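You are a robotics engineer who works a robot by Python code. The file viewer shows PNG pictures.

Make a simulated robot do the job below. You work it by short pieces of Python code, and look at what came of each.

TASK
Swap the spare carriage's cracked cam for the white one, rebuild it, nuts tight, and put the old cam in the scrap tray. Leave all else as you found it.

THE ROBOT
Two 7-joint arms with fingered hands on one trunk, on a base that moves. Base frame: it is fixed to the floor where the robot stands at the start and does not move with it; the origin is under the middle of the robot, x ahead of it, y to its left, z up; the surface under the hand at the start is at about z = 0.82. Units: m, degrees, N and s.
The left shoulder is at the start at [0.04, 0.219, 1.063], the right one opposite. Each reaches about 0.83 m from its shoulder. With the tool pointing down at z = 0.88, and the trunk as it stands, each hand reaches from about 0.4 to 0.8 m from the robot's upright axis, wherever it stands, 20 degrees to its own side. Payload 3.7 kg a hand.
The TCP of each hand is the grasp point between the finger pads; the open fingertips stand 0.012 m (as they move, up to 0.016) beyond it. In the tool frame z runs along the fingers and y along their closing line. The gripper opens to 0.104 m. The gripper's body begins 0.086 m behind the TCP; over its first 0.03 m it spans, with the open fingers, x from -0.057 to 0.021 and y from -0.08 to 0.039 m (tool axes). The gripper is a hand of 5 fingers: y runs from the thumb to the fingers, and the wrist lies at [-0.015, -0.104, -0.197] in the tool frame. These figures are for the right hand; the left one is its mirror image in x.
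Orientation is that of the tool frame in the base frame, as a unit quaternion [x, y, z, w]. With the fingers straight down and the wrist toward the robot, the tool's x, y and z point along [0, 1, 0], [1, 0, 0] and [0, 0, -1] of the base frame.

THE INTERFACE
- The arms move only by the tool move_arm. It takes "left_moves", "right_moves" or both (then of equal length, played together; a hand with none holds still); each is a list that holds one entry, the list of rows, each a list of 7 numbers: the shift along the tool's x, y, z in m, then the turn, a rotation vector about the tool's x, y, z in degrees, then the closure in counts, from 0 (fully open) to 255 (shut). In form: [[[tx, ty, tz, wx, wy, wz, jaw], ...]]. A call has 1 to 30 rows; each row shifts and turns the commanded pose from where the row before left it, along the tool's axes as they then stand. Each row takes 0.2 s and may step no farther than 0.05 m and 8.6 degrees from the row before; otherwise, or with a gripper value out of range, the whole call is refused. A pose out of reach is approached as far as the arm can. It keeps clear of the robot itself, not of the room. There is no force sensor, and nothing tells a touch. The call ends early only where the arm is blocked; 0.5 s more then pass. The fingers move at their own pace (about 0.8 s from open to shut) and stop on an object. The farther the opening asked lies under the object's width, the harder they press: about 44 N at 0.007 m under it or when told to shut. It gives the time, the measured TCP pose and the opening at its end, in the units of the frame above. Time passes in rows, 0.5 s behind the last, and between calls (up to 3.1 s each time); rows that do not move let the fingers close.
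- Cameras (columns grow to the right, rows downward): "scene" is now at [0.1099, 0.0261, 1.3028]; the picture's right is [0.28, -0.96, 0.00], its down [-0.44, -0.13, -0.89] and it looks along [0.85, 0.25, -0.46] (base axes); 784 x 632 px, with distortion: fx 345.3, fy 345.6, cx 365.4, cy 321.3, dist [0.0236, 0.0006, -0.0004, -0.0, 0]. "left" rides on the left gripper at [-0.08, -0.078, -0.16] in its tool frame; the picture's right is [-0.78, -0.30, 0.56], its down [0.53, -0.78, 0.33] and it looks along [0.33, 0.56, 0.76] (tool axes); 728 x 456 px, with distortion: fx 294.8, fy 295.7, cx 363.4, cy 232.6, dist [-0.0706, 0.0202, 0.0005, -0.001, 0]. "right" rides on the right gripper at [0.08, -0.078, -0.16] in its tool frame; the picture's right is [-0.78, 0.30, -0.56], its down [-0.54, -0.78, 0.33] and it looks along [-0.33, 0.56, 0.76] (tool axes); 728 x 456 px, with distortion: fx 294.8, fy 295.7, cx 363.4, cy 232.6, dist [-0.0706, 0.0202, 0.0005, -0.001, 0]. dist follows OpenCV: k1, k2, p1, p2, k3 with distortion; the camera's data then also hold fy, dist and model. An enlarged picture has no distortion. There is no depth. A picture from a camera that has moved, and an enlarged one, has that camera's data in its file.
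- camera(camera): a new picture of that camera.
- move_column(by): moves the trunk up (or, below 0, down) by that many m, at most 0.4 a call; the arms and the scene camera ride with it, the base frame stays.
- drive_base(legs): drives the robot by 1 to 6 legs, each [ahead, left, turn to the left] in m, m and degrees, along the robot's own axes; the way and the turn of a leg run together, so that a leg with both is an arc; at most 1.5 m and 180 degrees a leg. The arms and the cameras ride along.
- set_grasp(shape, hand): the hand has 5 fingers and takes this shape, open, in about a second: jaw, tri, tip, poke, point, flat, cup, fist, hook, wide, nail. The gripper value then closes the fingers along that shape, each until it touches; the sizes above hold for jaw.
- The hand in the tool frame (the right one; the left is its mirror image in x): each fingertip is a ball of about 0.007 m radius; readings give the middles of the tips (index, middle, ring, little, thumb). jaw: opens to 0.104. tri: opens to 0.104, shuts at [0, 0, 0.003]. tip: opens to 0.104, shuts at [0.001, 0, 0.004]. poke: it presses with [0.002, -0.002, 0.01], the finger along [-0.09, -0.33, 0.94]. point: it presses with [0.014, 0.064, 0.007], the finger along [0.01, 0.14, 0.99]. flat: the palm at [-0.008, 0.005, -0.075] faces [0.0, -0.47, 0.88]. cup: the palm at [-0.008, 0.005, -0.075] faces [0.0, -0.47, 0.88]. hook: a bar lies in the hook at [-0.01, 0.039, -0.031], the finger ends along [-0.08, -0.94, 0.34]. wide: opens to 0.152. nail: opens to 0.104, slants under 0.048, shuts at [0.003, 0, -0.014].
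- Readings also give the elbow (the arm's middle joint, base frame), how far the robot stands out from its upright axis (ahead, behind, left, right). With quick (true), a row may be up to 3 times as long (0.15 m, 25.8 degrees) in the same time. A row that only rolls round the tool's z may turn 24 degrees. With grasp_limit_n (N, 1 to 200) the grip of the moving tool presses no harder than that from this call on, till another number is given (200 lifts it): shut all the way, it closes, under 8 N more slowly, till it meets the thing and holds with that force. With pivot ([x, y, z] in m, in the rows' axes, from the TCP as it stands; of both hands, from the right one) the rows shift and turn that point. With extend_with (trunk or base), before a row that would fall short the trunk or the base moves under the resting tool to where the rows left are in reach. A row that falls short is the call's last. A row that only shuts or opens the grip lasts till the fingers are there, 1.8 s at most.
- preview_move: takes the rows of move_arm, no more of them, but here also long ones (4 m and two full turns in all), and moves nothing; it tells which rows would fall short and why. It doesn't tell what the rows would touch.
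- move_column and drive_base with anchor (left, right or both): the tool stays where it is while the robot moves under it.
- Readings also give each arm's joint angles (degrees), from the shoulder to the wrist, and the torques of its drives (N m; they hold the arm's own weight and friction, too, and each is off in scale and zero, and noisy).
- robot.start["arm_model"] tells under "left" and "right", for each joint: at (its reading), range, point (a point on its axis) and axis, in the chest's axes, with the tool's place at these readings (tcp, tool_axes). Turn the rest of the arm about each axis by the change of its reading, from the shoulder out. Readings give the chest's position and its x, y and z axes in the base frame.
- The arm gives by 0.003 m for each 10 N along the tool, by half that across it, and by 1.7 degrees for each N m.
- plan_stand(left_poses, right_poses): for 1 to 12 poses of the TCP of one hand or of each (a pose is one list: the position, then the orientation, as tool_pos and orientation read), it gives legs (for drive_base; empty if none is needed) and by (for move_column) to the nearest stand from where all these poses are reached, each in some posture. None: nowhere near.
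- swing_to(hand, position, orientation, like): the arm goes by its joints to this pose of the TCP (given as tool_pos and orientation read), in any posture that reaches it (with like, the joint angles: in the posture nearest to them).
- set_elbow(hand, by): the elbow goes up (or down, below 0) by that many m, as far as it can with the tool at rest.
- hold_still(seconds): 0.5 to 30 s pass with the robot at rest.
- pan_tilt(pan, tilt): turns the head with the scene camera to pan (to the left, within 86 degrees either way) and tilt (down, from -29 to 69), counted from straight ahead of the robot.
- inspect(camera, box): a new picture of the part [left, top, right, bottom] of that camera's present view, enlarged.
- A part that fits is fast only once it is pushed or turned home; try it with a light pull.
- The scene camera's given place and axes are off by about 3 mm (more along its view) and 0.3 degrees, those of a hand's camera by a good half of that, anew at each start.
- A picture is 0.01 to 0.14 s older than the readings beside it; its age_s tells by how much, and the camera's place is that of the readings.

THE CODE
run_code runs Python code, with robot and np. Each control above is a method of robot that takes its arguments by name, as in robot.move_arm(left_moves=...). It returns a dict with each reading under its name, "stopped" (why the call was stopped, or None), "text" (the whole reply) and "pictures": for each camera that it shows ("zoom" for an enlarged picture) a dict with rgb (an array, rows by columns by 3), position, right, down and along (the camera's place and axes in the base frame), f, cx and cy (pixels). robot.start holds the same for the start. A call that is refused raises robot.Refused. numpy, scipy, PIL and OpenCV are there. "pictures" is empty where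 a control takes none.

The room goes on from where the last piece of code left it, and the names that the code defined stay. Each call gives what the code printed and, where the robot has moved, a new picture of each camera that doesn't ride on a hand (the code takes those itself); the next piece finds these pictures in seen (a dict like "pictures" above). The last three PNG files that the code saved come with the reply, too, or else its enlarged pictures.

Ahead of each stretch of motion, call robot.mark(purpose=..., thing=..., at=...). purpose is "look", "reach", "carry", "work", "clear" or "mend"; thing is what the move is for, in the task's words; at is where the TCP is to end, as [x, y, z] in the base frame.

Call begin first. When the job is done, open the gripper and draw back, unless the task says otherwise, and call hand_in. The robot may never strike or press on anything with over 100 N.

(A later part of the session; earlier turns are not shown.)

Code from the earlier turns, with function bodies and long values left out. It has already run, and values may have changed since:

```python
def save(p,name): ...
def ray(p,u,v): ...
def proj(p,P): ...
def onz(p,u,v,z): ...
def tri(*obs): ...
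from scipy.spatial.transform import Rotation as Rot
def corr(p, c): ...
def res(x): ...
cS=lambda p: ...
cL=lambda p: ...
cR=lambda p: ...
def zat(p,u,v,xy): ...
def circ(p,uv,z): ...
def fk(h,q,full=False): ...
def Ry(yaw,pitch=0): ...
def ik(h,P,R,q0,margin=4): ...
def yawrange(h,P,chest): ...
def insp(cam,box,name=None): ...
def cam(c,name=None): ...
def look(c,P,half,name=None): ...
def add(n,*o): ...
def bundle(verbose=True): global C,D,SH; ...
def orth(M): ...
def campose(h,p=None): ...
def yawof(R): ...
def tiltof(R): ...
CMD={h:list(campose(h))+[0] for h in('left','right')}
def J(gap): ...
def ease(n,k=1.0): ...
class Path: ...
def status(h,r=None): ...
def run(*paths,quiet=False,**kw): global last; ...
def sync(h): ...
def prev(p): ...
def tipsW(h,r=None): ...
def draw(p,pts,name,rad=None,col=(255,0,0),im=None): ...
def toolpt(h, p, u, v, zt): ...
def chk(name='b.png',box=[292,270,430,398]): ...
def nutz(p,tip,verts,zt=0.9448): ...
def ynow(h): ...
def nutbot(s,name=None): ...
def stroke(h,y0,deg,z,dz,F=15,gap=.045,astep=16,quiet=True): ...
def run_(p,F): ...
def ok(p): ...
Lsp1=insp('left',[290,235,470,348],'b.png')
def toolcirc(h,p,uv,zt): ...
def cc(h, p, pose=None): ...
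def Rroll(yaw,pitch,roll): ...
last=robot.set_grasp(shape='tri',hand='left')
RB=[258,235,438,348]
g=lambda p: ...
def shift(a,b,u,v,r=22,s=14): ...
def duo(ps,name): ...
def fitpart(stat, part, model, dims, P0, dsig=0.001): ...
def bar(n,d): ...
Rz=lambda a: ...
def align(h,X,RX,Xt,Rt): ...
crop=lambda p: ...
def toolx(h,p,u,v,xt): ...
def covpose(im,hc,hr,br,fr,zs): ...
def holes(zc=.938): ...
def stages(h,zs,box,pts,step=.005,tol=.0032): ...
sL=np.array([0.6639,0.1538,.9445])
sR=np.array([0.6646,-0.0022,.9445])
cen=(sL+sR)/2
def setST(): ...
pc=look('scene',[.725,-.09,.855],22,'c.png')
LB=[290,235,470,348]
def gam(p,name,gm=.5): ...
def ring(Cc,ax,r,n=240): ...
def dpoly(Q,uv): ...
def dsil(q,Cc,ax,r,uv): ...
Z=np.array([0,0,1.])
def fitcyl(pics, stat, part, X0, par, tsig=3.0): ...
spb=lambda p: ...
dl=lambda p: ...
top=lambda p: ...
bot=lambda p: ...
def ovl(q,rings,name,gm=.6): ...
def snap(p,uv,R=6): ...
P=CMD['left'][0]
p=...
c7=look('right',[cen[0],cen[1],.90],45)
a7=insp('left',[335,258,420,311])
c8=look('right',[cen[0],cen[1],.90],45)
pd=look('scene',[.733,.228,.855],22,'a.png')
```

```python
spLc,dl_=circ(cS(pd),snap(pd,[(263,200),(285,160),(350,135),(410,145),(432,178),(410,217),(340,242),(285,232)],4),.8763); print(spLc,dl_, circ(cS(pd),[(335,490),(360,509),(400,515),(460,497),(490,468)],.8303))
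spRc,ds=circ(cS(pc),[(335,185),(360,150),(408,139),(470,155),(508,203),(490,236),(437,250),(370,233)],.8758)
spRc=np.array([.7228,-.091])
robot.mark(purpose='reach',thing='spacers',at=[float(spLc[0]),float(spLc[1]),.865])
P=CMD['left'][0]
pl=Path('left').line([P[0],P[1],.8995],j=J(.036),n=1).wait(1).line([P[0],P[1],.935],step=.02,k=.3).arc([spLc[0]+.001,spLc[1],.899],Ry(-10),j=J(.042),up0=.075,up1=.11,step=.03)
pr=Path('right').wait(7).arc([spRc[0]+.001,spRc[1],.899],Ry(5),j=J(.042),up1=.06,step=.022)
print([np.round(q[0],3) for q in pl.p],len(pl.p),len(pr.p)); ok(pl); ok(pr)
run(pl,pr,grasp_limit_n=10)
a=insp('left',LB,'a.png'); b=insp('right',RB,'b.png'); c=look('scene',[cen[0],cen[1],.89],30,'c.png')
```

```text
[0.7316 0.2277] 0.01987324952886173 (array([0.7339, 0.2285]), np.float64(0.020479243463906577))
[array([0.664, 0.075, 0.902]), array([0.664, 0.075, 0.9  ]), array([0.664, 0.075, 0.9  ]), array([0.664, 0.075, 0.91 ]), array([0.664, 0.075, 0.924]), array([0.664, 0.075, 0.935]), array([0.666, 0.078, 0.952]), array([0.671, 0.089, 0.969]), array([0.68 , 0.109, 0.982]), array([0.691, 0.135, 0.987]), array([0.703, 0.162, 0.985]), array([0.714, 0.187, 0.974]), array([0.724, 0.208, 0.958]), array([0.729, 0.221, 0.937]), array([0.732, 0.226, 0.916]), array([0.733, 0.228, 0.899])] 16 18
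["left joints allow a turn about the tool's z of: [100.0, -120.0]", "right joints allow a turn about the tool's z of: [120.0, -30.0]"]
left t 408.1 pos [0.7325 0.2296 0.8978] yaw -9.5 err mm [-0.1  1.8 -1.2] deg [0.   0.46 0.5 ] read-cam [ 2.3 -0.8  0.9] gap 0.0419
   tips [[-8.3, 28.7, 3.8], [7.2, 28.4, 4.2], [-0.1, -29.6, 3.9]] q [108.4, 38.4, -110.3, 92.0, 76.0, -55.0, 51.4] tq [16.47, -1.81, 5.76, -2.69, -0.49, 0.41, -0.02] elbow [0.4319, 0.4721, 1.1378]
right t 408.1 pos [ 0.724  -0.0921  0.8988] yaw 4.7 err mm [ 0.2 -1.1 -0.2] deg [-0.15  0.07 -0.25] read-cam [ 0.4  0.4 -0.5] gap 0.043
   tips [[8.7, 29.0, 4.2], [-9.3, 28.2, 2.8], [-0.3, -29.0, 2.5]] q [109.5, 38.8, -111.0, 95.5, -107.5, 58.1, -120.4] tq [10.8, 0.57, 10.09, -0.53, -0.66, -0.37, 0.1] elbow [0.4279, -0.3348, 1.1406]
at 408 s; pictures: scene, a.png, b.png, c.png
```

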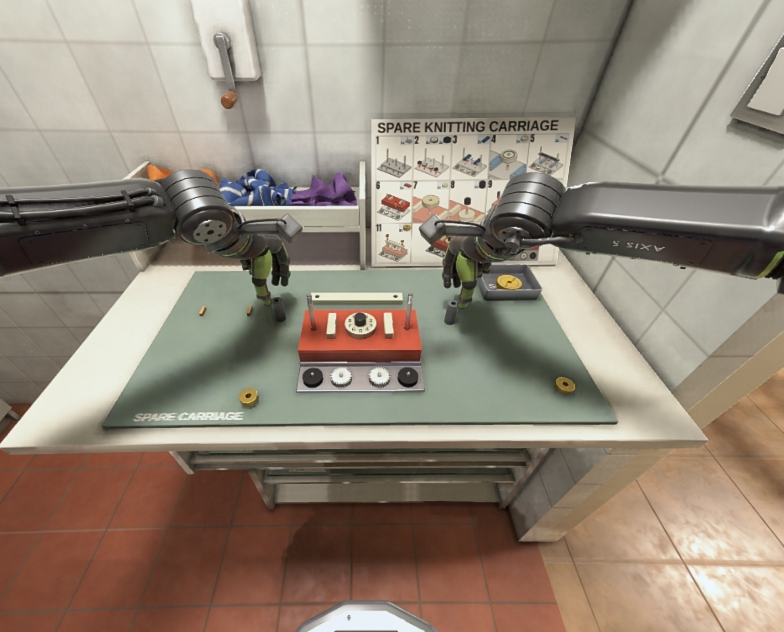

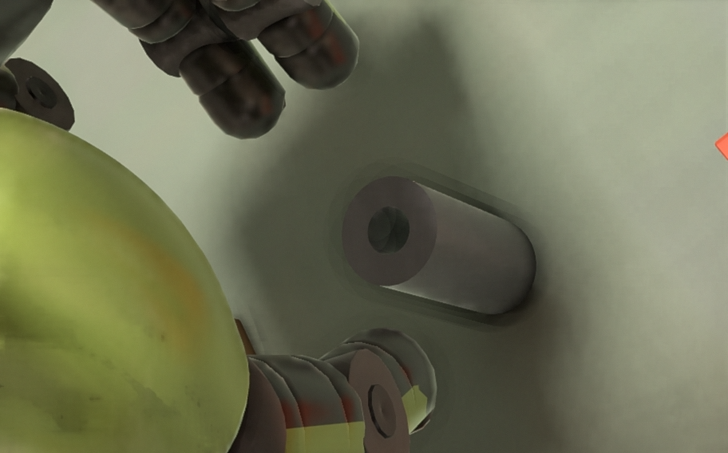

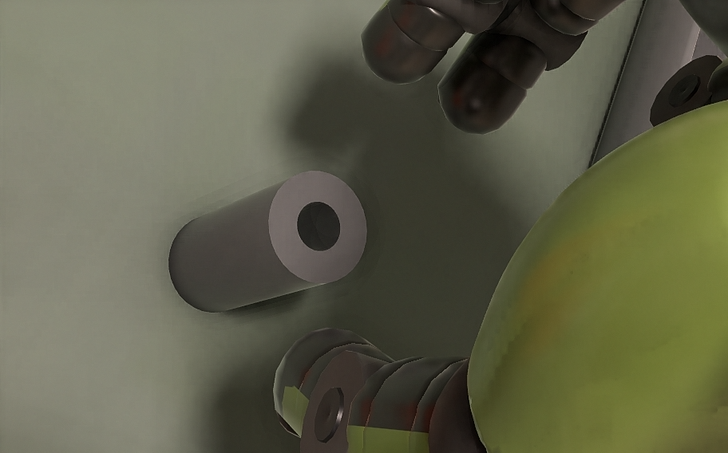

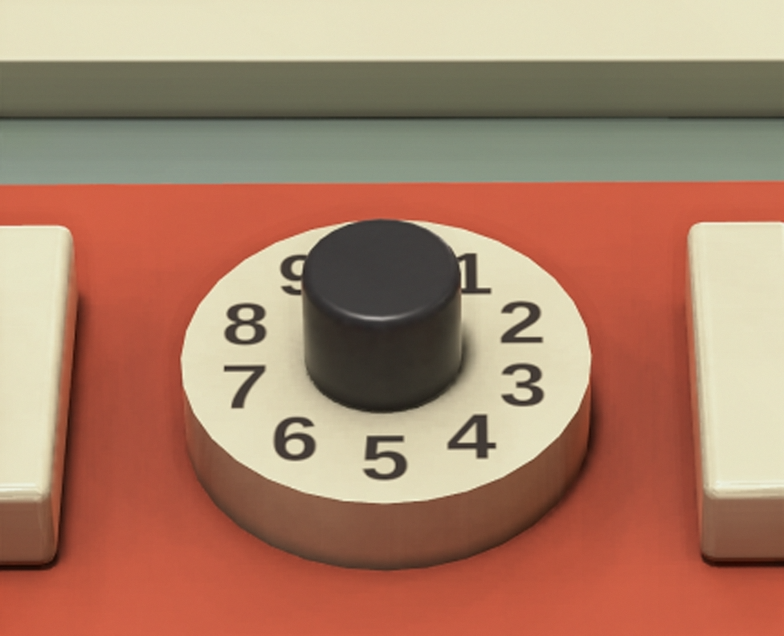

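```python
uvL=snap(a,[(342,232),(352,198),(372,181),(395,176),(422,189),(436,222),(428,260),(405,282),(380,286),(352,268)],3)
uvR=snap(b,[(269,217),(280,186),(312,170),(345,183),(366,228),(356,265),(325,283),(288,266)],3)
for zt in (.021,.022,.023): print(zt,toolcirc('left',a,uvL,zt),toolcirc('right',b,uvR,zt))
print(toolcirc('left',a,[(515,225),(533,250),(533,282),(520,303),(497,314)],.068),toolcirc('right',b,[(185,225),(171,250),(170,275),(185,302),(212,312)],.0683))
print(toolcirc('left',Lsp1,[(236,205),(248,165),(268,143),(292,135),(322,147),(336,185),(328,228),(303,254),(275,260),(248,243)],-.0118))
```

```text
0.021 (array([-0.68, -0.2 ]), np.float64(19.62)) (array([ 3.4 , -2.13]), np.float64(19.57))
0.022 (array([-0.24,  0.23]), np.float64(19.72)) (array([ 2.98, -1.71]), np.float64(19.68))
0.023 (array([0.19, 0.65]), np.float64(19.83)) (array([ 2.56, -1.29]), np.float64(19.79))
(array([0.53, 1.08]), np.float64(19.97)) (array([ 2.24, -0.81]), np.float64(19.73))
(array([-0.51, -0.74]), np.float64(19.62))
at 408 s; pictures: none, as the robot has not moved
```

```python
PL=CMD['left'][0]+CMD['left'][1]@[.0003,.0013,0]; PL[2]=.8652
PR=CMD['right'][0]+CMD['right'][1]@[.0022,-.0004,0]; PR[2]=.8648
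run(Path('left').line(PL,j=J(.034),step=.014).grip(255).wait(2),Path('right').line(PR,j=J(.034),step=.014).grip(255).wait(2),grasp_limit_n=10)
a=insp('left',LB,'a.png'); b=insp('right',RB,'b.png')
```

```text
["left joints allow a turn about the tool's z of: [100.0, -120.0]", "right joints allow a turn about the tool's z of: [130.0, -30.0]"]
left t 411.2 pos [0.7346 0.2282 0.8637] yaw -9.7 err mm [ 0.7  0.4 -1.5] deg [0.09 0.44 0.34] read-cam [ 0.8  0.3 -0.1] gap 0.0093
   tips [[-9.0, 10.9, 3.6], [7.7, 10.2, 4.0], [-0.3, -15.9, 2.6]] q [105.5, 38.0, -112.5, 92.1, 72.2, -51.6, 54.3] tq [16.42, -1.43, 5.41, -2.07, -0.33, 0.43, -0.06] elbow [0.4355, 0.4704, 1.1253]
right t 411.2 pos [ 0.7228 -0.0889  0.8652] yaw 4.7 err mm [-0.4 -0.   0.4] deg [-0.13  0.08 -0.33] read-cam [ 1.2 -0.1 -0.7] gap 0.013
   tips [[8.5, 10.5, 4.1], [-8.9, 13.8, 4.3], [0.3, -15.2, 2.5]] q [105.9, 38.3, -112.2, 96.0, -112.1, 55.7, -116.9] tq [10.7, 1.15, 10.31, -0.19, -0.57, -0.3, 0.03] elbow [0.4362, -0.3323, 1.13]
at 411 s; pictures: scene, a.png, b.png
```

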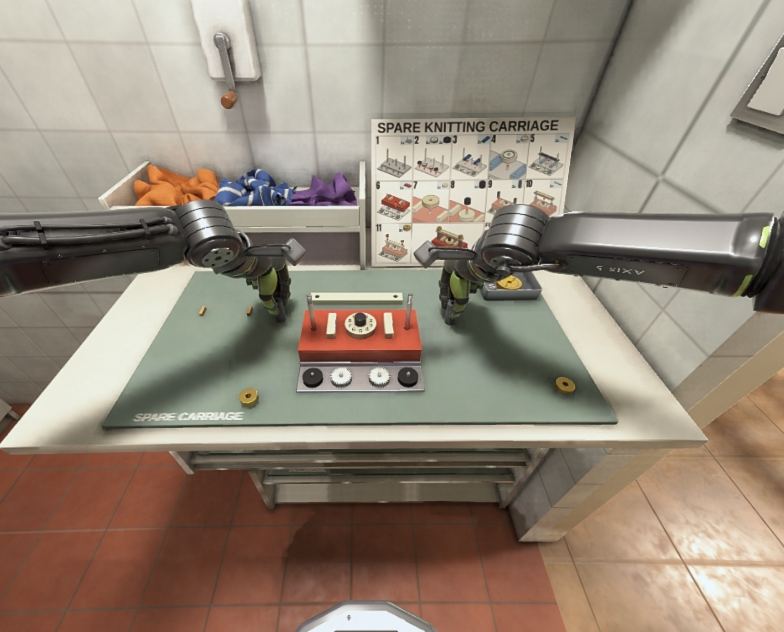

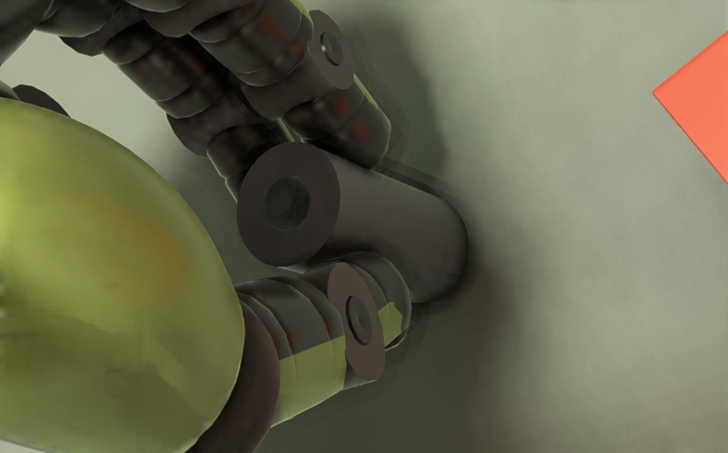

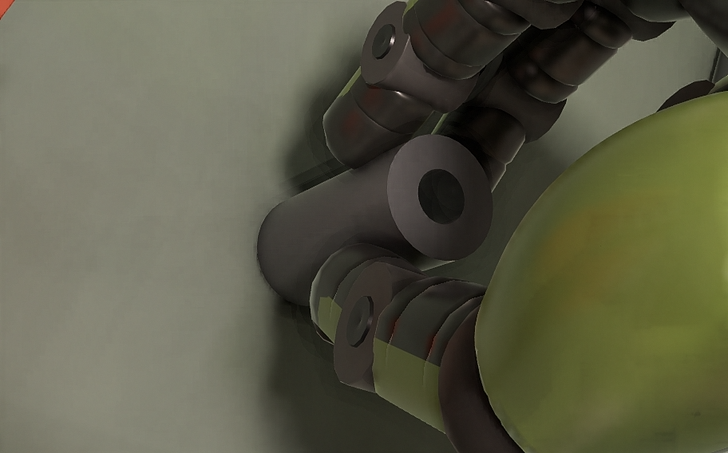

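```python
spL_ref=a; spR_ref=b
T=[sL[0]+.001,sL[1]-.0003,.9835]
robot.mark(purpose='carry',thing='left spacer',at=[float(sL[0]),float(sL[1]),.905])
p=Path('left').arc(T,Ry(0),up0=.13,up1=.035,step=.028,k=.5)
print([np.round(q[0],3) for q in p.p]); ok(p)
run(p,grasp_limit_n=10)
a=insp('left',LB); b=look('scene',[sL[0],sL[1],.952],26); gam(a,'a.png',.7); gam(b,'b.png',.7)
```

```text
[array([0.734, 0.228, 0.865]), array([0.734, 0.228, 0.878]), array([0.733, 0.226, 0.894]), array([0.73 , 0.224, 0.915]), array([0.725, 0.218, 0.937]), array([0.717, 0.21 , 0.959]), array([0.706, 0.198, 0.979]), array([0.693, 0.183, 0.992]), array([0.679, 0.169, 0.998]), array([0.668, 0.157, 0.994]), array([0.665, 0.154, 0.984])]
["left joints allow a turn about the tool's z of: [140.0, -120.0]"]
left t 413.7 pos [0.6656 0.1525 0.9813] yaw 0.1 err mm [ 0.7 -1.  -2.2] deg [0.08 0.27 0.12] read-cam [1.4 2.1 0.7] gap 0.01
   tips [[-9.0, 10.9, 3.6], [7.5, 9.5, 4.8], [0.2, -14.9, 2.5]] q [120.8, 30.0, -107.2, 102.2, 80.1, -71.6, 74.7] tq [15.18, -1.17, 5.17, -3.68, -0.53, 0.29, -0.1] elbow [0.4281, 0.4332, 1.2014]
at 414 s; pictures: scene, a.png, b.png
```

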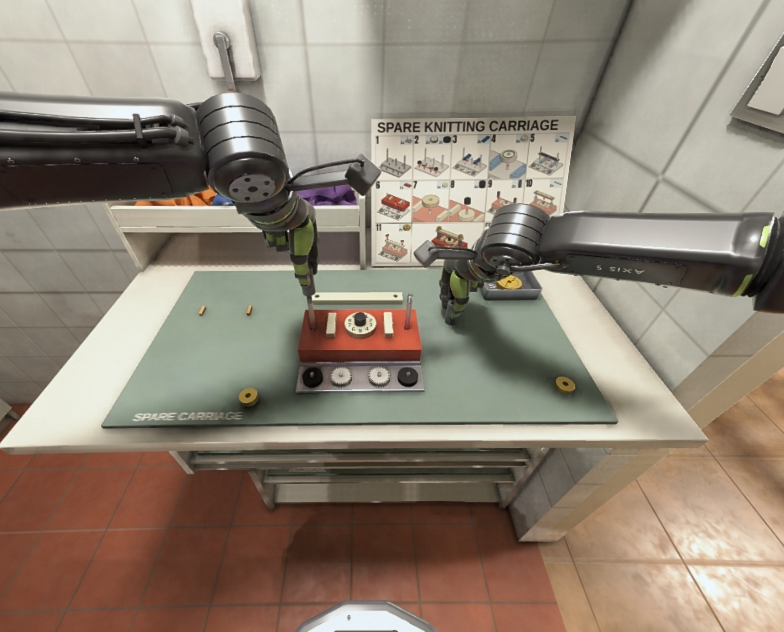

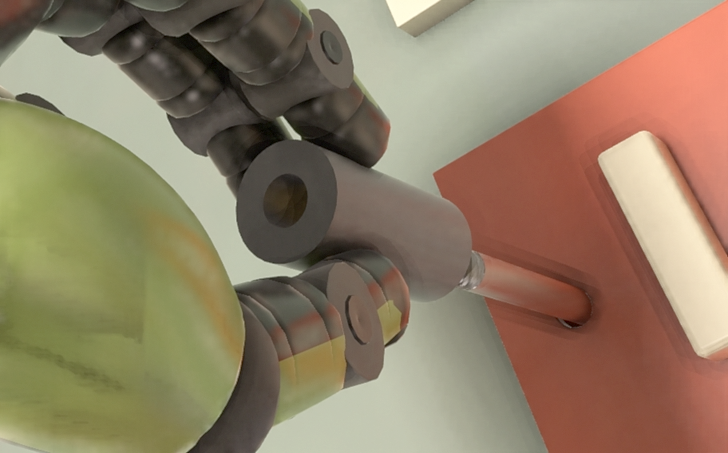

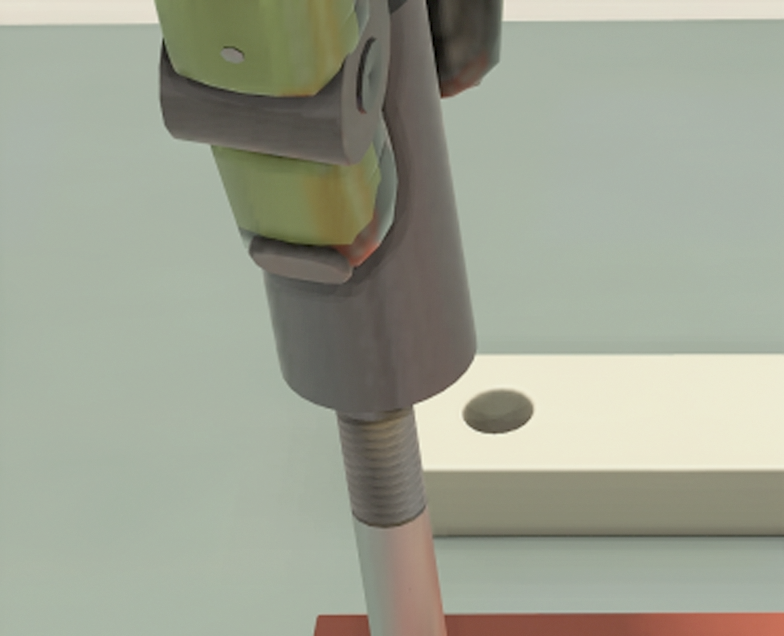

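```python
def studf(s,z): return lambda p:([s[0],s[1],z],p['rs'])
hole=lambda p:(p['h'],p['rh'])
SPP={'rs':(.004,.0001),'h':(.0463,.0002),'r':(.01,.0001),'rh':(.0048,.0003)}
pics={'L':cc('left',a),'S':cS(b)}
stat=[('L','sil',studf(sL,.9),snap(a,[(500,258),(560,282),(490,297),(540,314)],3)),('L','rim',studf(sL,.8704),snap(a,[(591,305),(587,318)],3)),('L','rim',studf(sL,.9276),[(485,268),(481,283)]),
('S','sil',studf(sL,.9),snap(b,[(356,545),(366,615),(433,540),(444,608)],4)),('S','rim',studf(sL,.9276),snap(b,[(365,523),(388,526),(412,521)],3))]
part=[('L','rim',top,snap(a,[(237,208),(247,170),(268,147),(295,139),(322,152),(337,188),(328,232),(303,258),(275,263),(248,246)],3)),('L','rim',hole,snap(a,[(264,203),(273,180),(290,173),(306,190),(302,215),(282,227)],3)),
('L','rim',bot,snap(a,[(462,212),(471,240),(466,272),(448,294),(425,302)],3)),('L','sil',bot,snap(a,[(400,181),(440,198)],3)),
('S','rim',bot,snap(b,[(290,390),(320,406),(365,412),(420,404),(460,382)],4)),('S','sil',bot,snap(b,[(268,295),(278,355),(444,130),(460,235),(473,325)],4))]
X,ax,pv,qs=fitcyl(pics,stat,part,[sL[0],sL[1],.948],SPP)
print((X-sL)*1000)
rg=[(X,ax,pv['r']),(X+ax*pv['h'],ax,pv['r']),(X,ax,pv['rh']),([sL[0],sL[1],.9276],Z,.004),([sL[0],sL[1],.8704],Z,.004),(sL,Z,.002)]
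for k,n in zip('LS','ab'): ovl(qs[k],rg,n+'.png')
```

```text
chi2 33.0 dof 45 max 2.5 X [0.6649 0.1529 0.9469] +- [0.23 0.13 0.29] lean deg [0.18 0.68] +- [0.22 0.23] {'rs': np.float64(4.02), 'h': np.float64(46.25), 'r': np.float64(9.94), 'rh': np.float64(4.29)} cams [ 0.9 -0.3 -1.3 -0.7 -0.1 -0.4]
[ 0.9744 -0.9172  2.4479]
at 414 s; pictures: a.png, b.png
```

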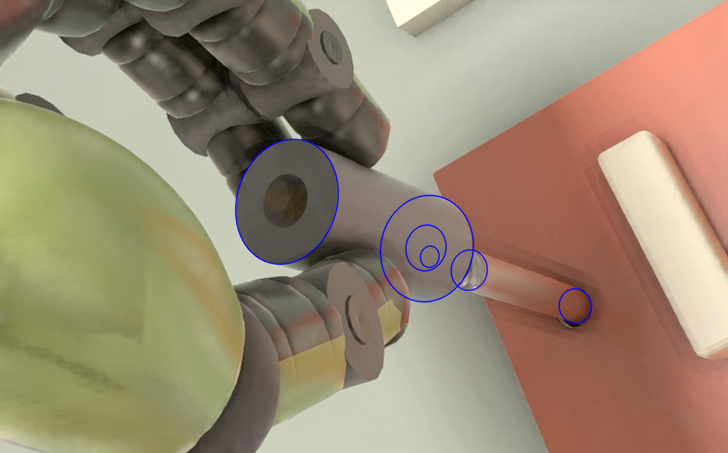

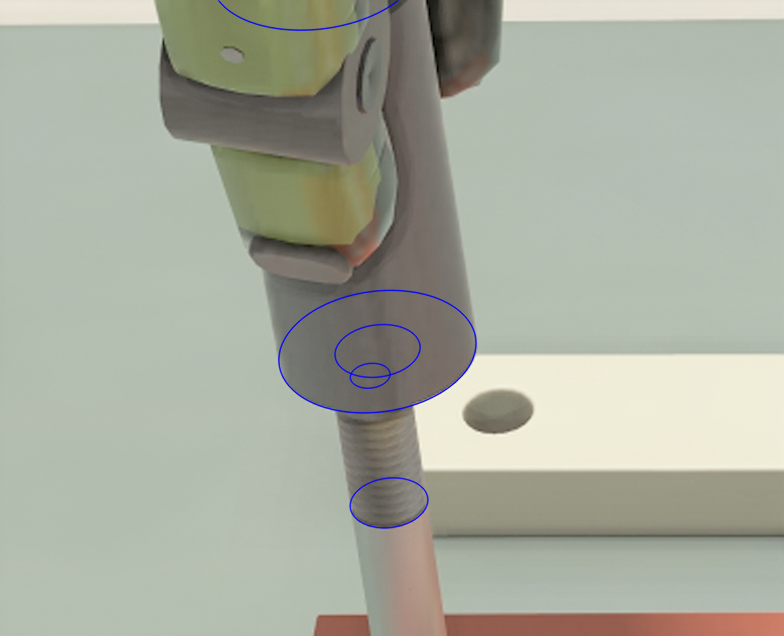

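```python
def cylalign(h,X,ax,Xt,frac=1.):
    P,R=CMD[h][:2]; dR=Rot.from_rotvec(np.cross(ax,Z)*frac).as_matrix()
    return np.array(Xt)+dR@(P-X),dR@R
P,R=cylalign('left',X,ax,[sL[0],sL[1],.9455],.8); print(P)
run(Path('left').line(P,R,n=1).by([0,0,-.0095],step=.005,k=0),grasp_limit_n=10)
a1=insp('left',LB); b1=look('scene',[sL[0],sL[1],.942],26); gam(a1,'a.png',.7); gam(b1,'b.png',.7); print(shift(a,a1,285,200),shift(a,a1,450,215))
```

```text
[0.6638 0.1541 0.9821]
["left joints allow a turn about the tool's z of: [150.0, -120.0]"]
left t 414.7 pos [0.6642 0.1527 0.9706] yaw 0.0 err mm [ 0.4 -1.4 -1.9] deg [-0.06  0.49  0.02] read-cam [0.2 2.7 2.2] gap 0.0095
   tips [[-9.0, 10.9, 3.6], [9.2, 10.2, 4.1], [-0.1, -15.6, 2.7]] q [120.0, 30.0, -107.7, 103.2, 78.8, -71.5, 75.8] tq [15.37, -1.24, 4.98, -2.98, -0.62, 0.14, -0.03] elbow [0.4291, 0.4322, 1.2004]
(0.75, 0.73, 0.64) (-2.36, 1.23, 0.89)
at 415 s; pictures: scene, a.png, b.png
```

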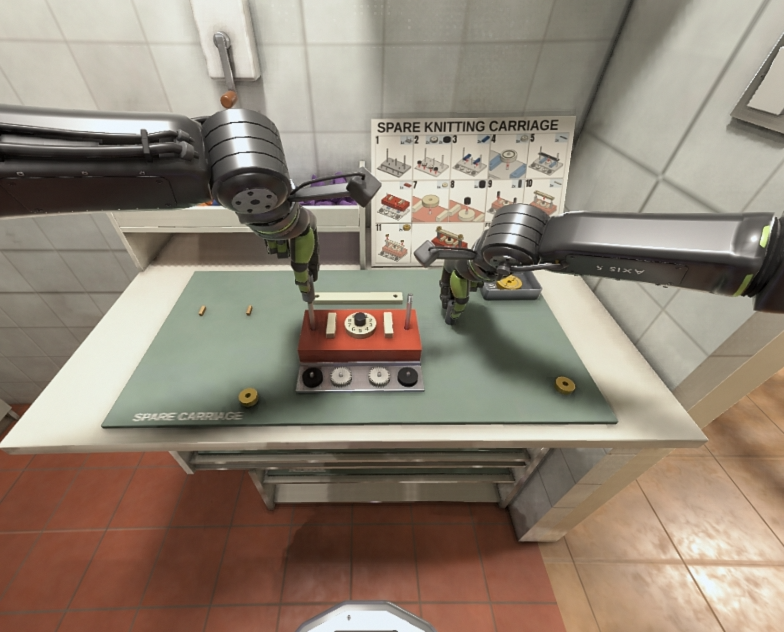

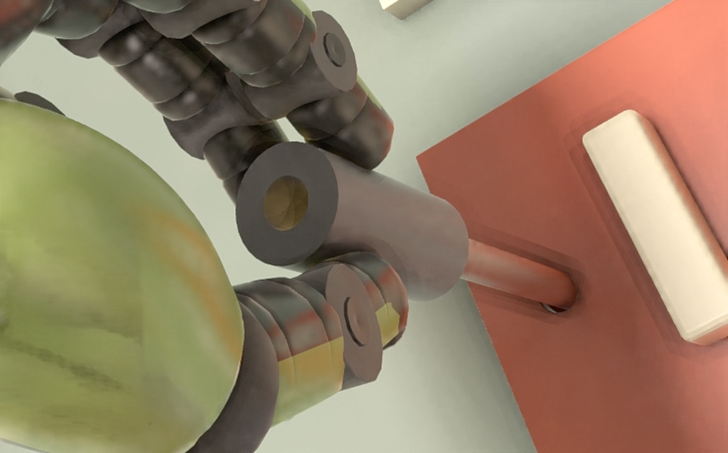

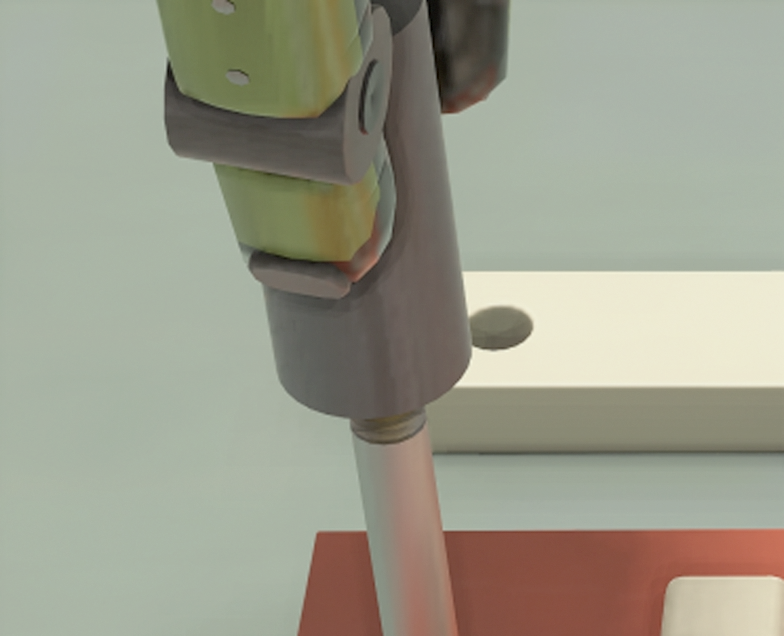

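```python
pics={'L':cc('left',a1),'S':cS(b1)}
stat=[('L','sil',studf(sL,.9),snap(a1,[(490,246),(545,267),(478,284),(528,301)],3)),('L','rim',studf(sL,.8704),snap(a1,[(576,290),(572,303)],3)),
('S','sil',studf(sL,.9),snap(b1,[(356,465),(378,615),(433,460),(455,608)],4)),('S','rim',studf(sL,.9276),snap(b1,[(365,441),(388,444),(412,439)],3))]
part=[('L','rim',top,snap(a1,[(237,209),(247,171),(268,148),(295,141),(322,153),(337,189),(328,233),(303,259),(275,265),(248,247)],3)),('L','rim',hole,snap(a1,[(264,204),(273,181),(290,175),(307,191),(303,216),(283,229)],3)),
('L','rim',bot,snap(a1,[(459,212),(468,240),(463,272),(446,293),(423,301)],3)),('L','sil',bot,snap(a1,[(400,182),(440,198)],3)),
('S','rim',bot,snap(b1,[(287,396),(316,412),(361,418),(416,409),(456,387)],4)),('S','sil',bot,snap(b1,[(265,300),(275,360),(443,130),(457,235),(469,330)],4))]
X,ax,pv,qs=fitcyl(pics,stat,part,[sL[0],sL[1],.936],SPP)
print((X-sL)*1000)
```

```text
chi2 23.6 dof 43 max 2.3 X [0.6636 0.1544 0.9364] +- [0.25 0.14 0.3 ] lean deg [-0.69 -0.36] +- [0.22 0.23] {'rs': np.float64(4.02), 'h': np.float64(46.29), 'r': np.float64(9.93), 'rh': np.float64(4.36)} cams [ 0.4 -0.1 -0.9 -0.5  0.1 -0.4]
[-0.2972  0.5992 -8.142 ]
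at 415 s; pictures: none, as the robot has not moved
```

```python
P,R=cylalign('left',X,ax,[sL[0]-.00005,sL[1]+.0001,.9345],.5); print(P)
run(Path('left').line(P,R,n=1).by([0,0,-.007],step=.0035,k=0),grasp_limit_n=10)
a2=insp('left',LB); b2=look('scene',[sL[0],sL[1],.934],26); gam(a2,'a.png',.7); gam(b2,'b.png',.7); print(shift(a1,a2,250,180),shift(a1,a2,440,215))
```

```text
[0.6643 0.1537 0.9707]
["left joints allow a turn about the tool's z of: [150.0, -120.0]"]
left t 415.6 pos [0.6659 0.1544 0.9637] yaw 0.1 err mm [ 1.7  0.7 -0. ] deg [0.19 0.12 0.06] read-cam [0.5 0.6 0.5] gap 0.0095
   tips [[-9.0, 10.9, 3.6], [9.2, 10.2, 4.1], [-0.1, -15.6, 2.7]] q [119.2, 30.1, -108.1, 103.6, 77.7, -71.0, 76.4] tq [15.31, -0.32, 4.99, -3.14, -0.68, 0.22, -0.04] elbow [0.4361, 0.4349, 1.1945]
(-0.03, -0.18, 0.97) (-0.14, 1.11, 0.97)
at 416 s; pictures: scene, a.png, b.png
```

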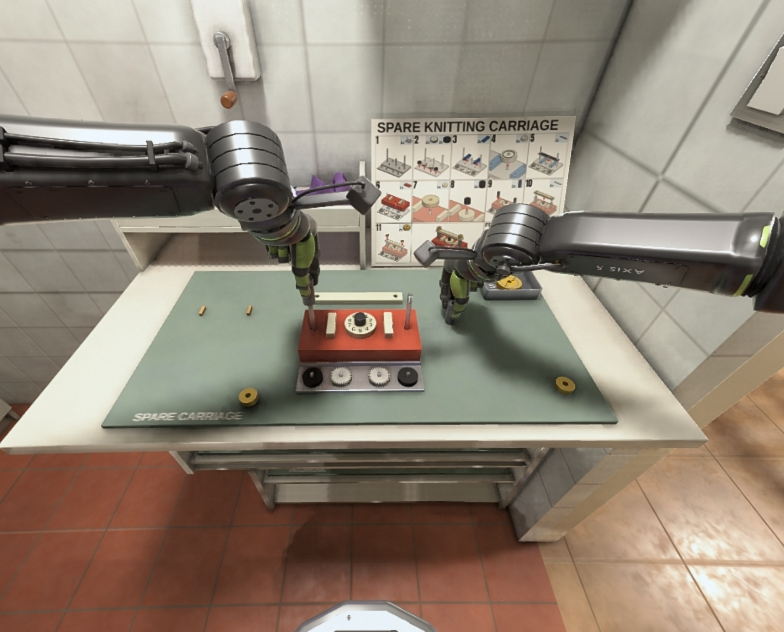

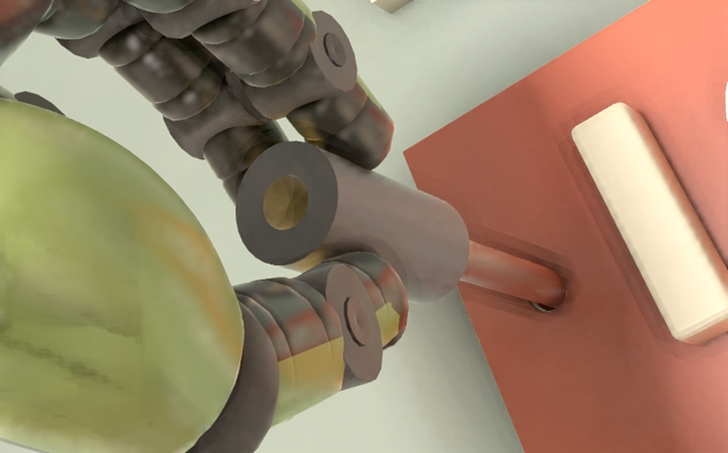

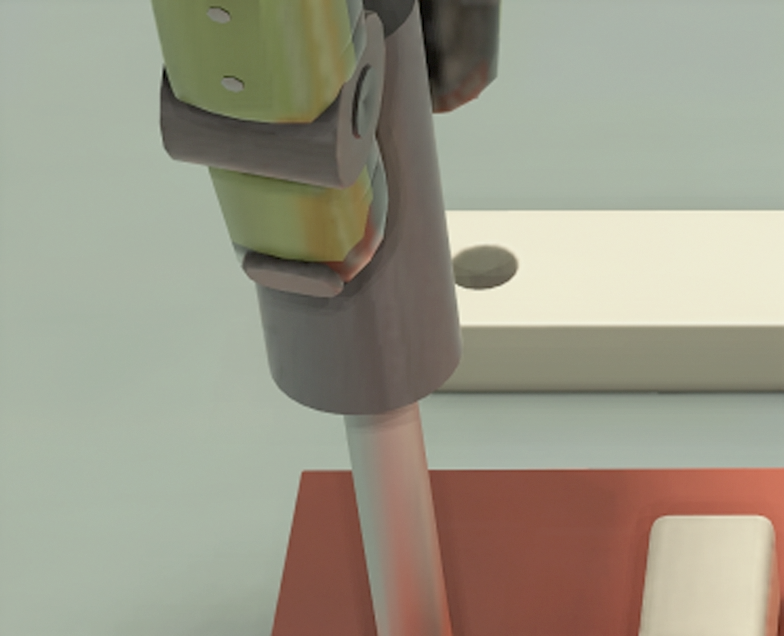

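```python
P=CMD['left'][0]
run(Path('left').line([P[0],P[1],.935],step=.009,k=.3),grasp_limit_n=10,quiet=True)
a3=insp('left',LB); s1_=shift(a2,a3,250,180); s2_=shift(a2,a3,285,250,r=14); print(s1_,s2_,last['left_joint torques'])
if np.hypot(*s1_[:2])<5:
    run(Path('left').line([P[0],P[1],.9068],step=.009,k=.5),grasp_limit_n=10)
a4=insp('left',LB); b4=look('scene',[sL[0],sL[1],.895],35); gam(a4,'a.png',.7); gam(b4,'b.png',.7); print(shift(a2,a4,250,180))
```

```text
["left joints allow a turn about the tool's z of: [150.0, -130.0]"]
(-0.64, 0.48, 0.91) (-0.18, 0.92, 0.96) [15.38, 0.26, 4.57, -2.93, -0.77, -0.16, -0.12]
["left joints allow a turn about the tool's z of: [160.0, -140.0]"]
left t 418.4 pos [0.6648 0.1548 0.9075] yaw -0.0 err mm [0.5 1.1 0.7] deg [ 0.22  0.07 -0.02] read-cam [ 1.   0.7 -0.5] gap 0.0095
   tips [[-9.0, 10.9, 3.6], [9.2, 10.2, 4.1], [-0.1, -15.6, 2.7]] q [114.0, 29.9, -111.8, 106.2, 69.9, -67.3, 82.3] tq [15.64, -0.19, 4.4, -2.84, -0.64, -0.41, -0.13] elbow [0.4442, 0.4319, 1.1706]
(-4.0, 14.0, 0.4)
at 418 s; pictures: scene, a.png, b.png
```

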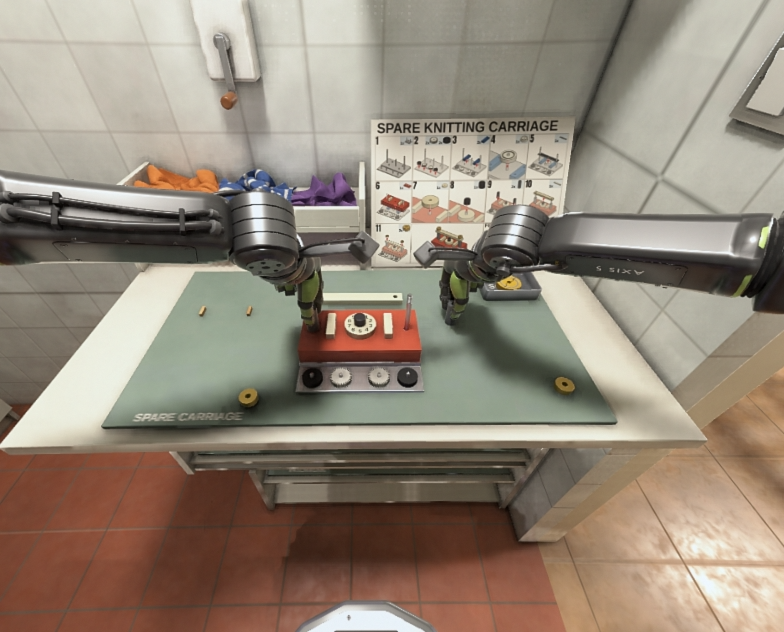

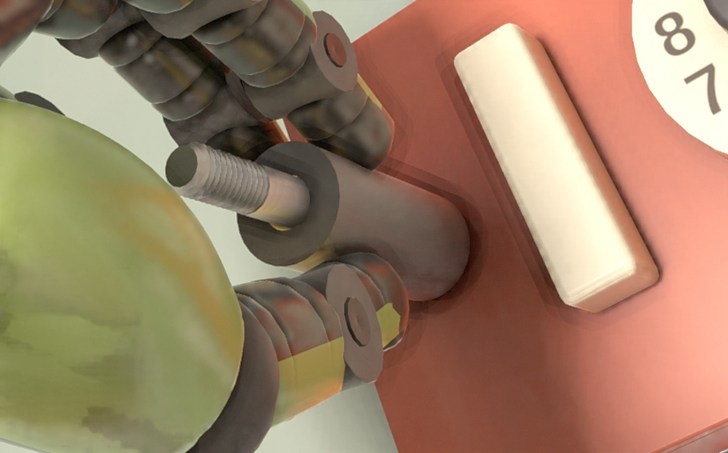

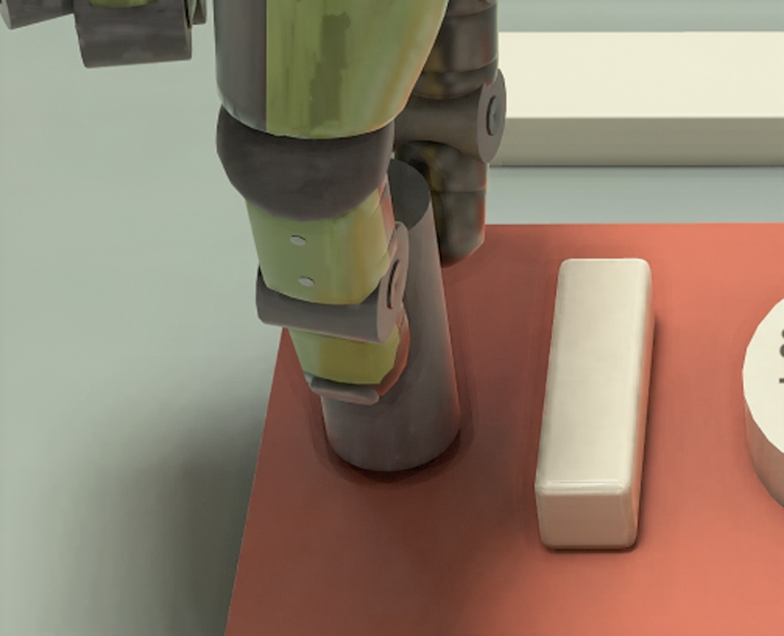

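```python
pn=look('scene',[.55,.24,.838],20,'a.png'); pm=look('scene',[.57,-.235,.838],20,'b.png')
q=Path('right').line([.7855,.085,.98],Ry(0),step=.15,astep=20,k=0).line([.7855,.085,.8425],step=.15,k=0).line([.7855,.085,.965],step=.15,k=0).line([.6643,.0758,.965],step=.15,k=0).line([.6643,.0758,.9275],step=.15,k=0); prev(q)
```

```text
every row is in reach
right fingertips at the last pose, as now bent (base frame): [[0.675, 0.084, 0.924], [0.678, 0.067, 0.924], [0.661, 0.051, 0.993], [0.66, 0.039, 0.999], [0.65, 0.075, 0.925]]
at 418 s; pictures: scene, a.png, b.png
```

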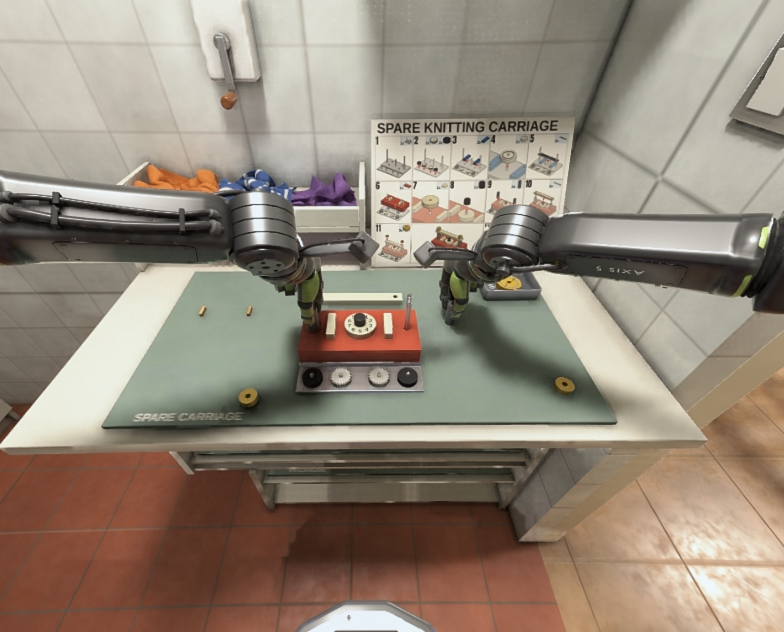

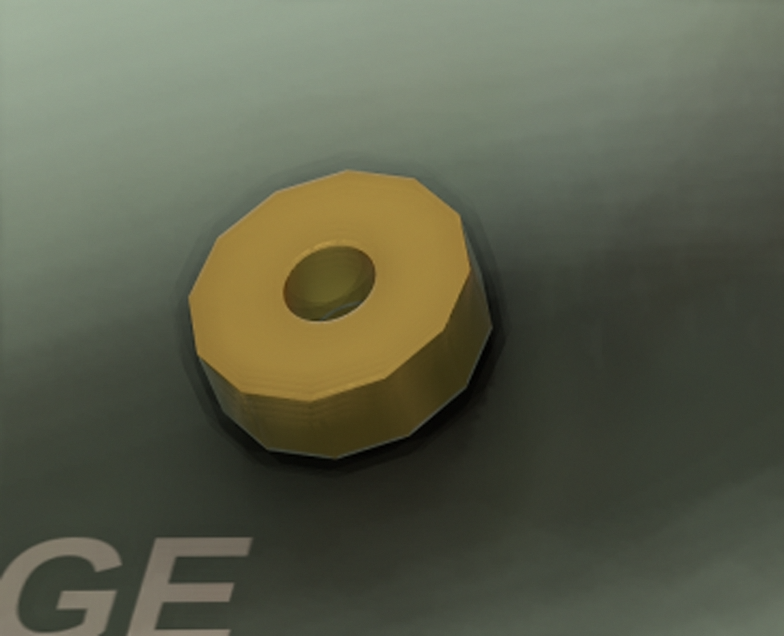

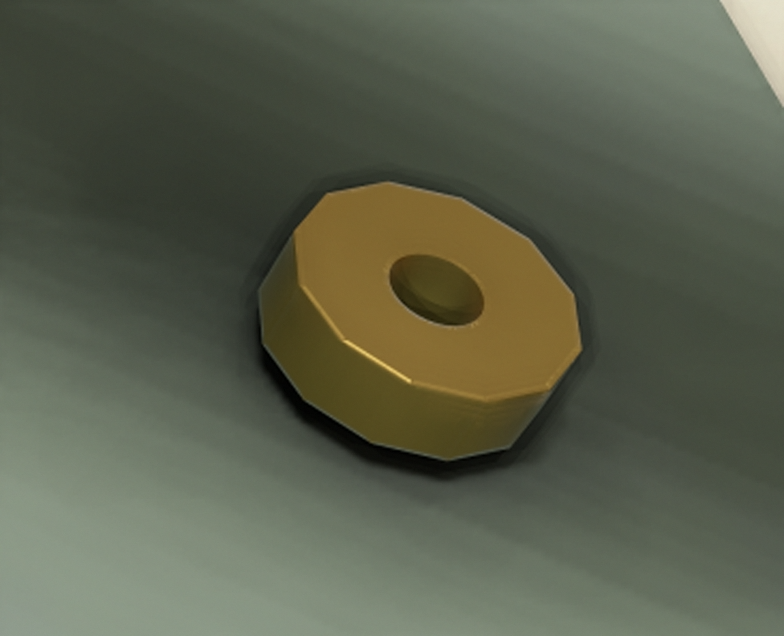

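```python
vL=[(349,170),(415,179),(459,214),(471,270),(443,331),(385,378),(312,401),(241,391),(198,355),(189,299),(218,238),(275,193)]
vR=[(388,182),(462,199),(530,239),(574,293),(581,349),(549,389),(487,401),(411,382),(343,341),(300,285),(295,231),(327,194)]
def poly12(q,vs,z):
    Pp=np.array([onz(q,u,v,z)[:2] for u,v in vs]); c_=Pp.mean(0); d=Pp-c_; ph=np.degrees(np.angle(np.exp(12j*np.arctan2(d[:,1],d[:,0])).mean())/12)
    return c_,np.linalg.norm(d,axis=1).mean(),ph
nLc,r_,phL=poly12(cS(pn),vL,.8402); print(nLc,r_,phL); nRc,r_,phR=poly12(cS(pm),vR,.8402); print(nRc,r_,phR)
robot.mark(purpose='carry',thing='right spacer',at=[float(sR[0]),float(sR[1]),.905])
P=CMD['left'][0]
pl=Path('left').line([P[0],P[1],.9058],j=J(.04),n=1).wait(1).line([P[0],P[1],.945],step=.022,k=.3).arc([nLc[0]+.001,nLc[1],.875],Ry(0),j=J(.046),up0=.06,up1=.12,step=.035)
pr=Path('right').wait(5).arc([sR[0]-.0005,sR[1],.9835],Ry(0),up0=.13,up1=.035,step=.028,k=.5)
print([np.round(q[0],3) for q in pl.p],len(pl.p),len(pr.p)); ok(pl); ok(pr)
run(pl,pr,grasp_limit_n=10)
a=insp('right',RB); b=look('scene',[sR[0],sR[1],.952],26); gam(a,'a.png',.7); gam(b,'b.png',.7); Ln0=insp('left',LB,'c.png')
```

```text
[0.5526 0.2437] 0.013544449297106449 6.427324126730627
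[ 0.5722 -0.24  ] 0.013533322105897137 -2.7167826002797133
[array([0.664, 0.154, 0.907]), array([0.664, 0.154, 0.906]), array([0.664, 0.154, 0.906]), array([0.664, 0.154, 0.918]), array([0.664, 0.154, 0.933]), array([0.664, 0.154, 0.945]), array([0.66 , 0.158, 0.964]), array([0.643, 0.171, 0.978]), array([0.618, 0.191, 0.98 ]), array([0.593, 0.211, 0.969]), array([0.573, 0.228, 0.948]), array([0.56 , 0.238, 0.921]), array([0.555, 0.243, 0.895]), array([0.554, 0.244, 0.875])] 14 16
["left joints allow a turn about the tool's z of: [240.0, -120.0]", "right joints allow a turn about the tool's z of: [120.0, -50.0]"]
left t 422.8 pos [0.5529 0.2439 0.8731] yaw 0.1 err mm [-0.7  0.1 -1.9] deg [-0.08  0.12  0.06] read-cam [1.6 2.3 0.5] gap 0.0452
   tips [[-9.8, 29.5, 4.0], [9.2, 29.8, 3.3], [1.0, -31.1, 3.2]] q [115.8, 53.5, -117.1, 135.7, 58.1, -71.0, 89.5] tq [12.06, -2.7, 4.47, -1.46, -0.62, -0.04, -0.04] elbow [0.3723, 0.5326, 1.1447]
right t 422.8 pos [ 0.6645 -0.0026  0.9856] yaw -0.3 err mm [ 0.4 -0.4  2.1] deg [-0.24 -0.08 -0.25] read-cam [-1.1  1.  -0.5] gap 0.0112
   tips [[7.4, 11.2, 3.4], [-8.9, 13.8, 4.3], [-0.1, -14.7, 2.5]] q [119.7, 28.2, -105.5, 101.7, -100.7, 73.1, -103.9] tq [10.45, 2.38, 9.64, -1.14, -0.55, -0.14, 0.0] elbow [0.4364, -0.282, 1.2042]
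at 423 s; pictures: scene, a.png, b.png, c.png
```

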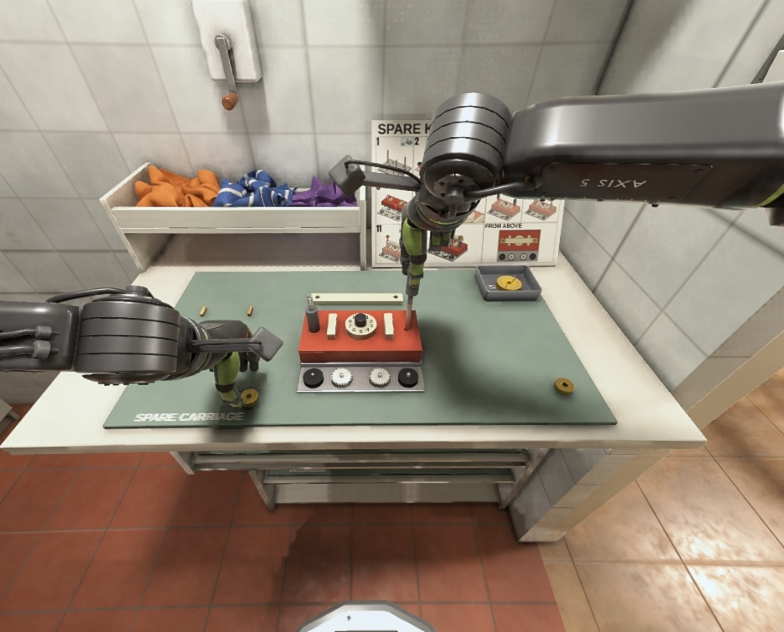

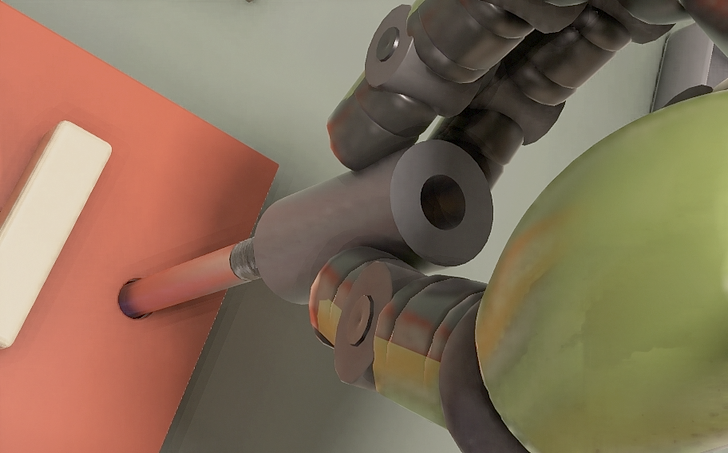

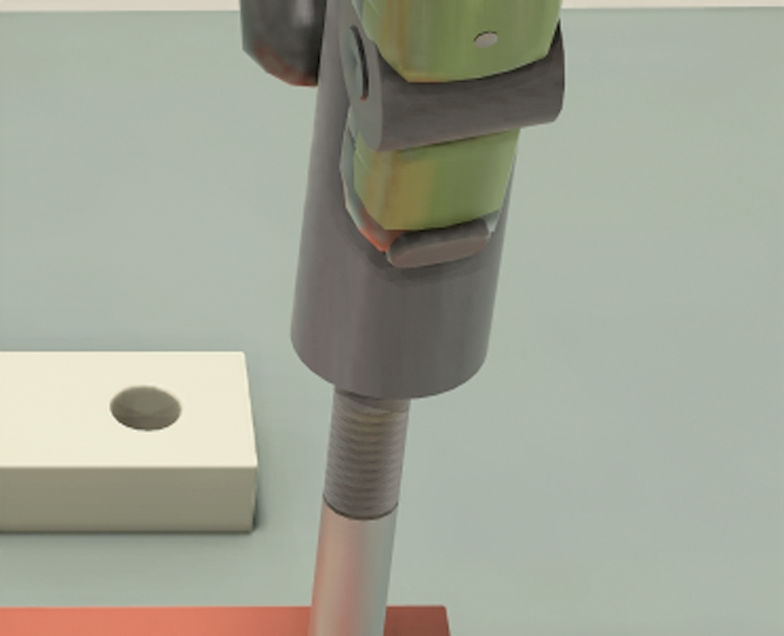

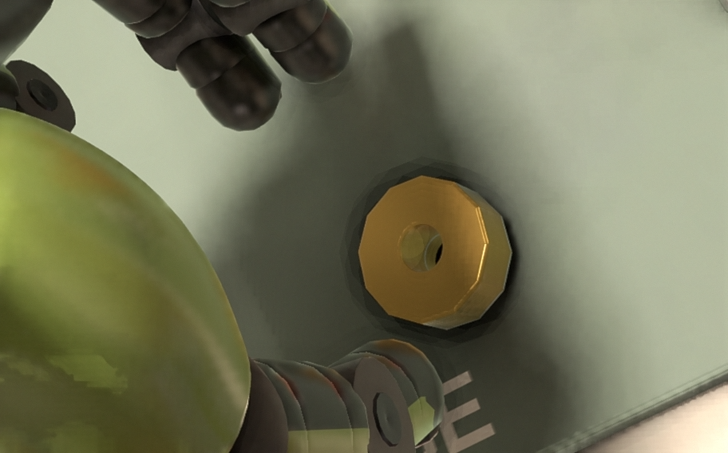

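```python
SPP['rh']=(.0044,.0002)
pics={'R':cc('right',a),'S':cS(b)}
stat=[('R','sil',studf(sR,.9),snap(a,[(160,272),(215,251),(165,307),(220,290)],3)),('R','rim',studf(sR,.8704),snap(a,[(119,298),(123,311)],3)),('R','rim',studf(sR,.9276),[(230,260),(234,274)]),
('S','sil',studf(sR,.9),snap(b,[(321,530),(311,600),(395,535),(387,598)],4)),('S','rim',studf(sR,.9276),snap(b,[(335,513),(360,519),(385,516)],3))]
part=[('R','rim',top,snap(a,[(391,190),(400,158),(418,143),(440,140),(470,157),(492,200),(487,240),(468,261),(445,265),(410,243)],3)),('R','rim',hole,snap(a,[(421,198),(427,179),(442,175),(461,188),(464,212),(447,230)],3)),
('R','rim',bot,snap(a,[(266,212),(254,240),(259,272),(277,295),(300,303)],3)),('R','sil',bot,snap(a,[(295,194),(335,177)],3)),
('S','rim',bot,snap(b,[(300,362),(335,387),(390,399),(440,392),(475,372)],4)),('S','sil',bot,snap(b,[(315,110),(302,230),(293,310),(503,230),(492,310)],4))]
X,ax,pv,qs=fitcyl(pics,stat,part,[sR[0],sR[1],.948],SPP)
print((X-sR)*1000)
rg=[(X,ax,pv['r']),(X+ax*pv['h'],ax,pv['r']),(X,ax,pv['rh']),([sR[0],sR[1],.9276],Z,.004),([sR[0],sR[1],.8704],Z,.004),(sR,Z,.002)]
for k,n in zip('RS','ab'): ovl(qs[k],rg,n+'.png')
```

```text
chi2 85.1 dof 45 max 4.7 X [ 0.6642 -0.0034  0.9489] +- [0.23 0.13 0.29] lean deg [-0.33 -0.13] +- [0.22 0.23] {'rs': np.float64(4.0), 'h': np.float64(46.13), 'r': np.float64(9.82), 'rh': np.float64(4.25)} cams [ 2.5 -1.1 -1.2  0.1  0.  -0.6]
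[-0.4482 -1.1654  4.4132]
at 423 s; pictures: a.png, b.png
```

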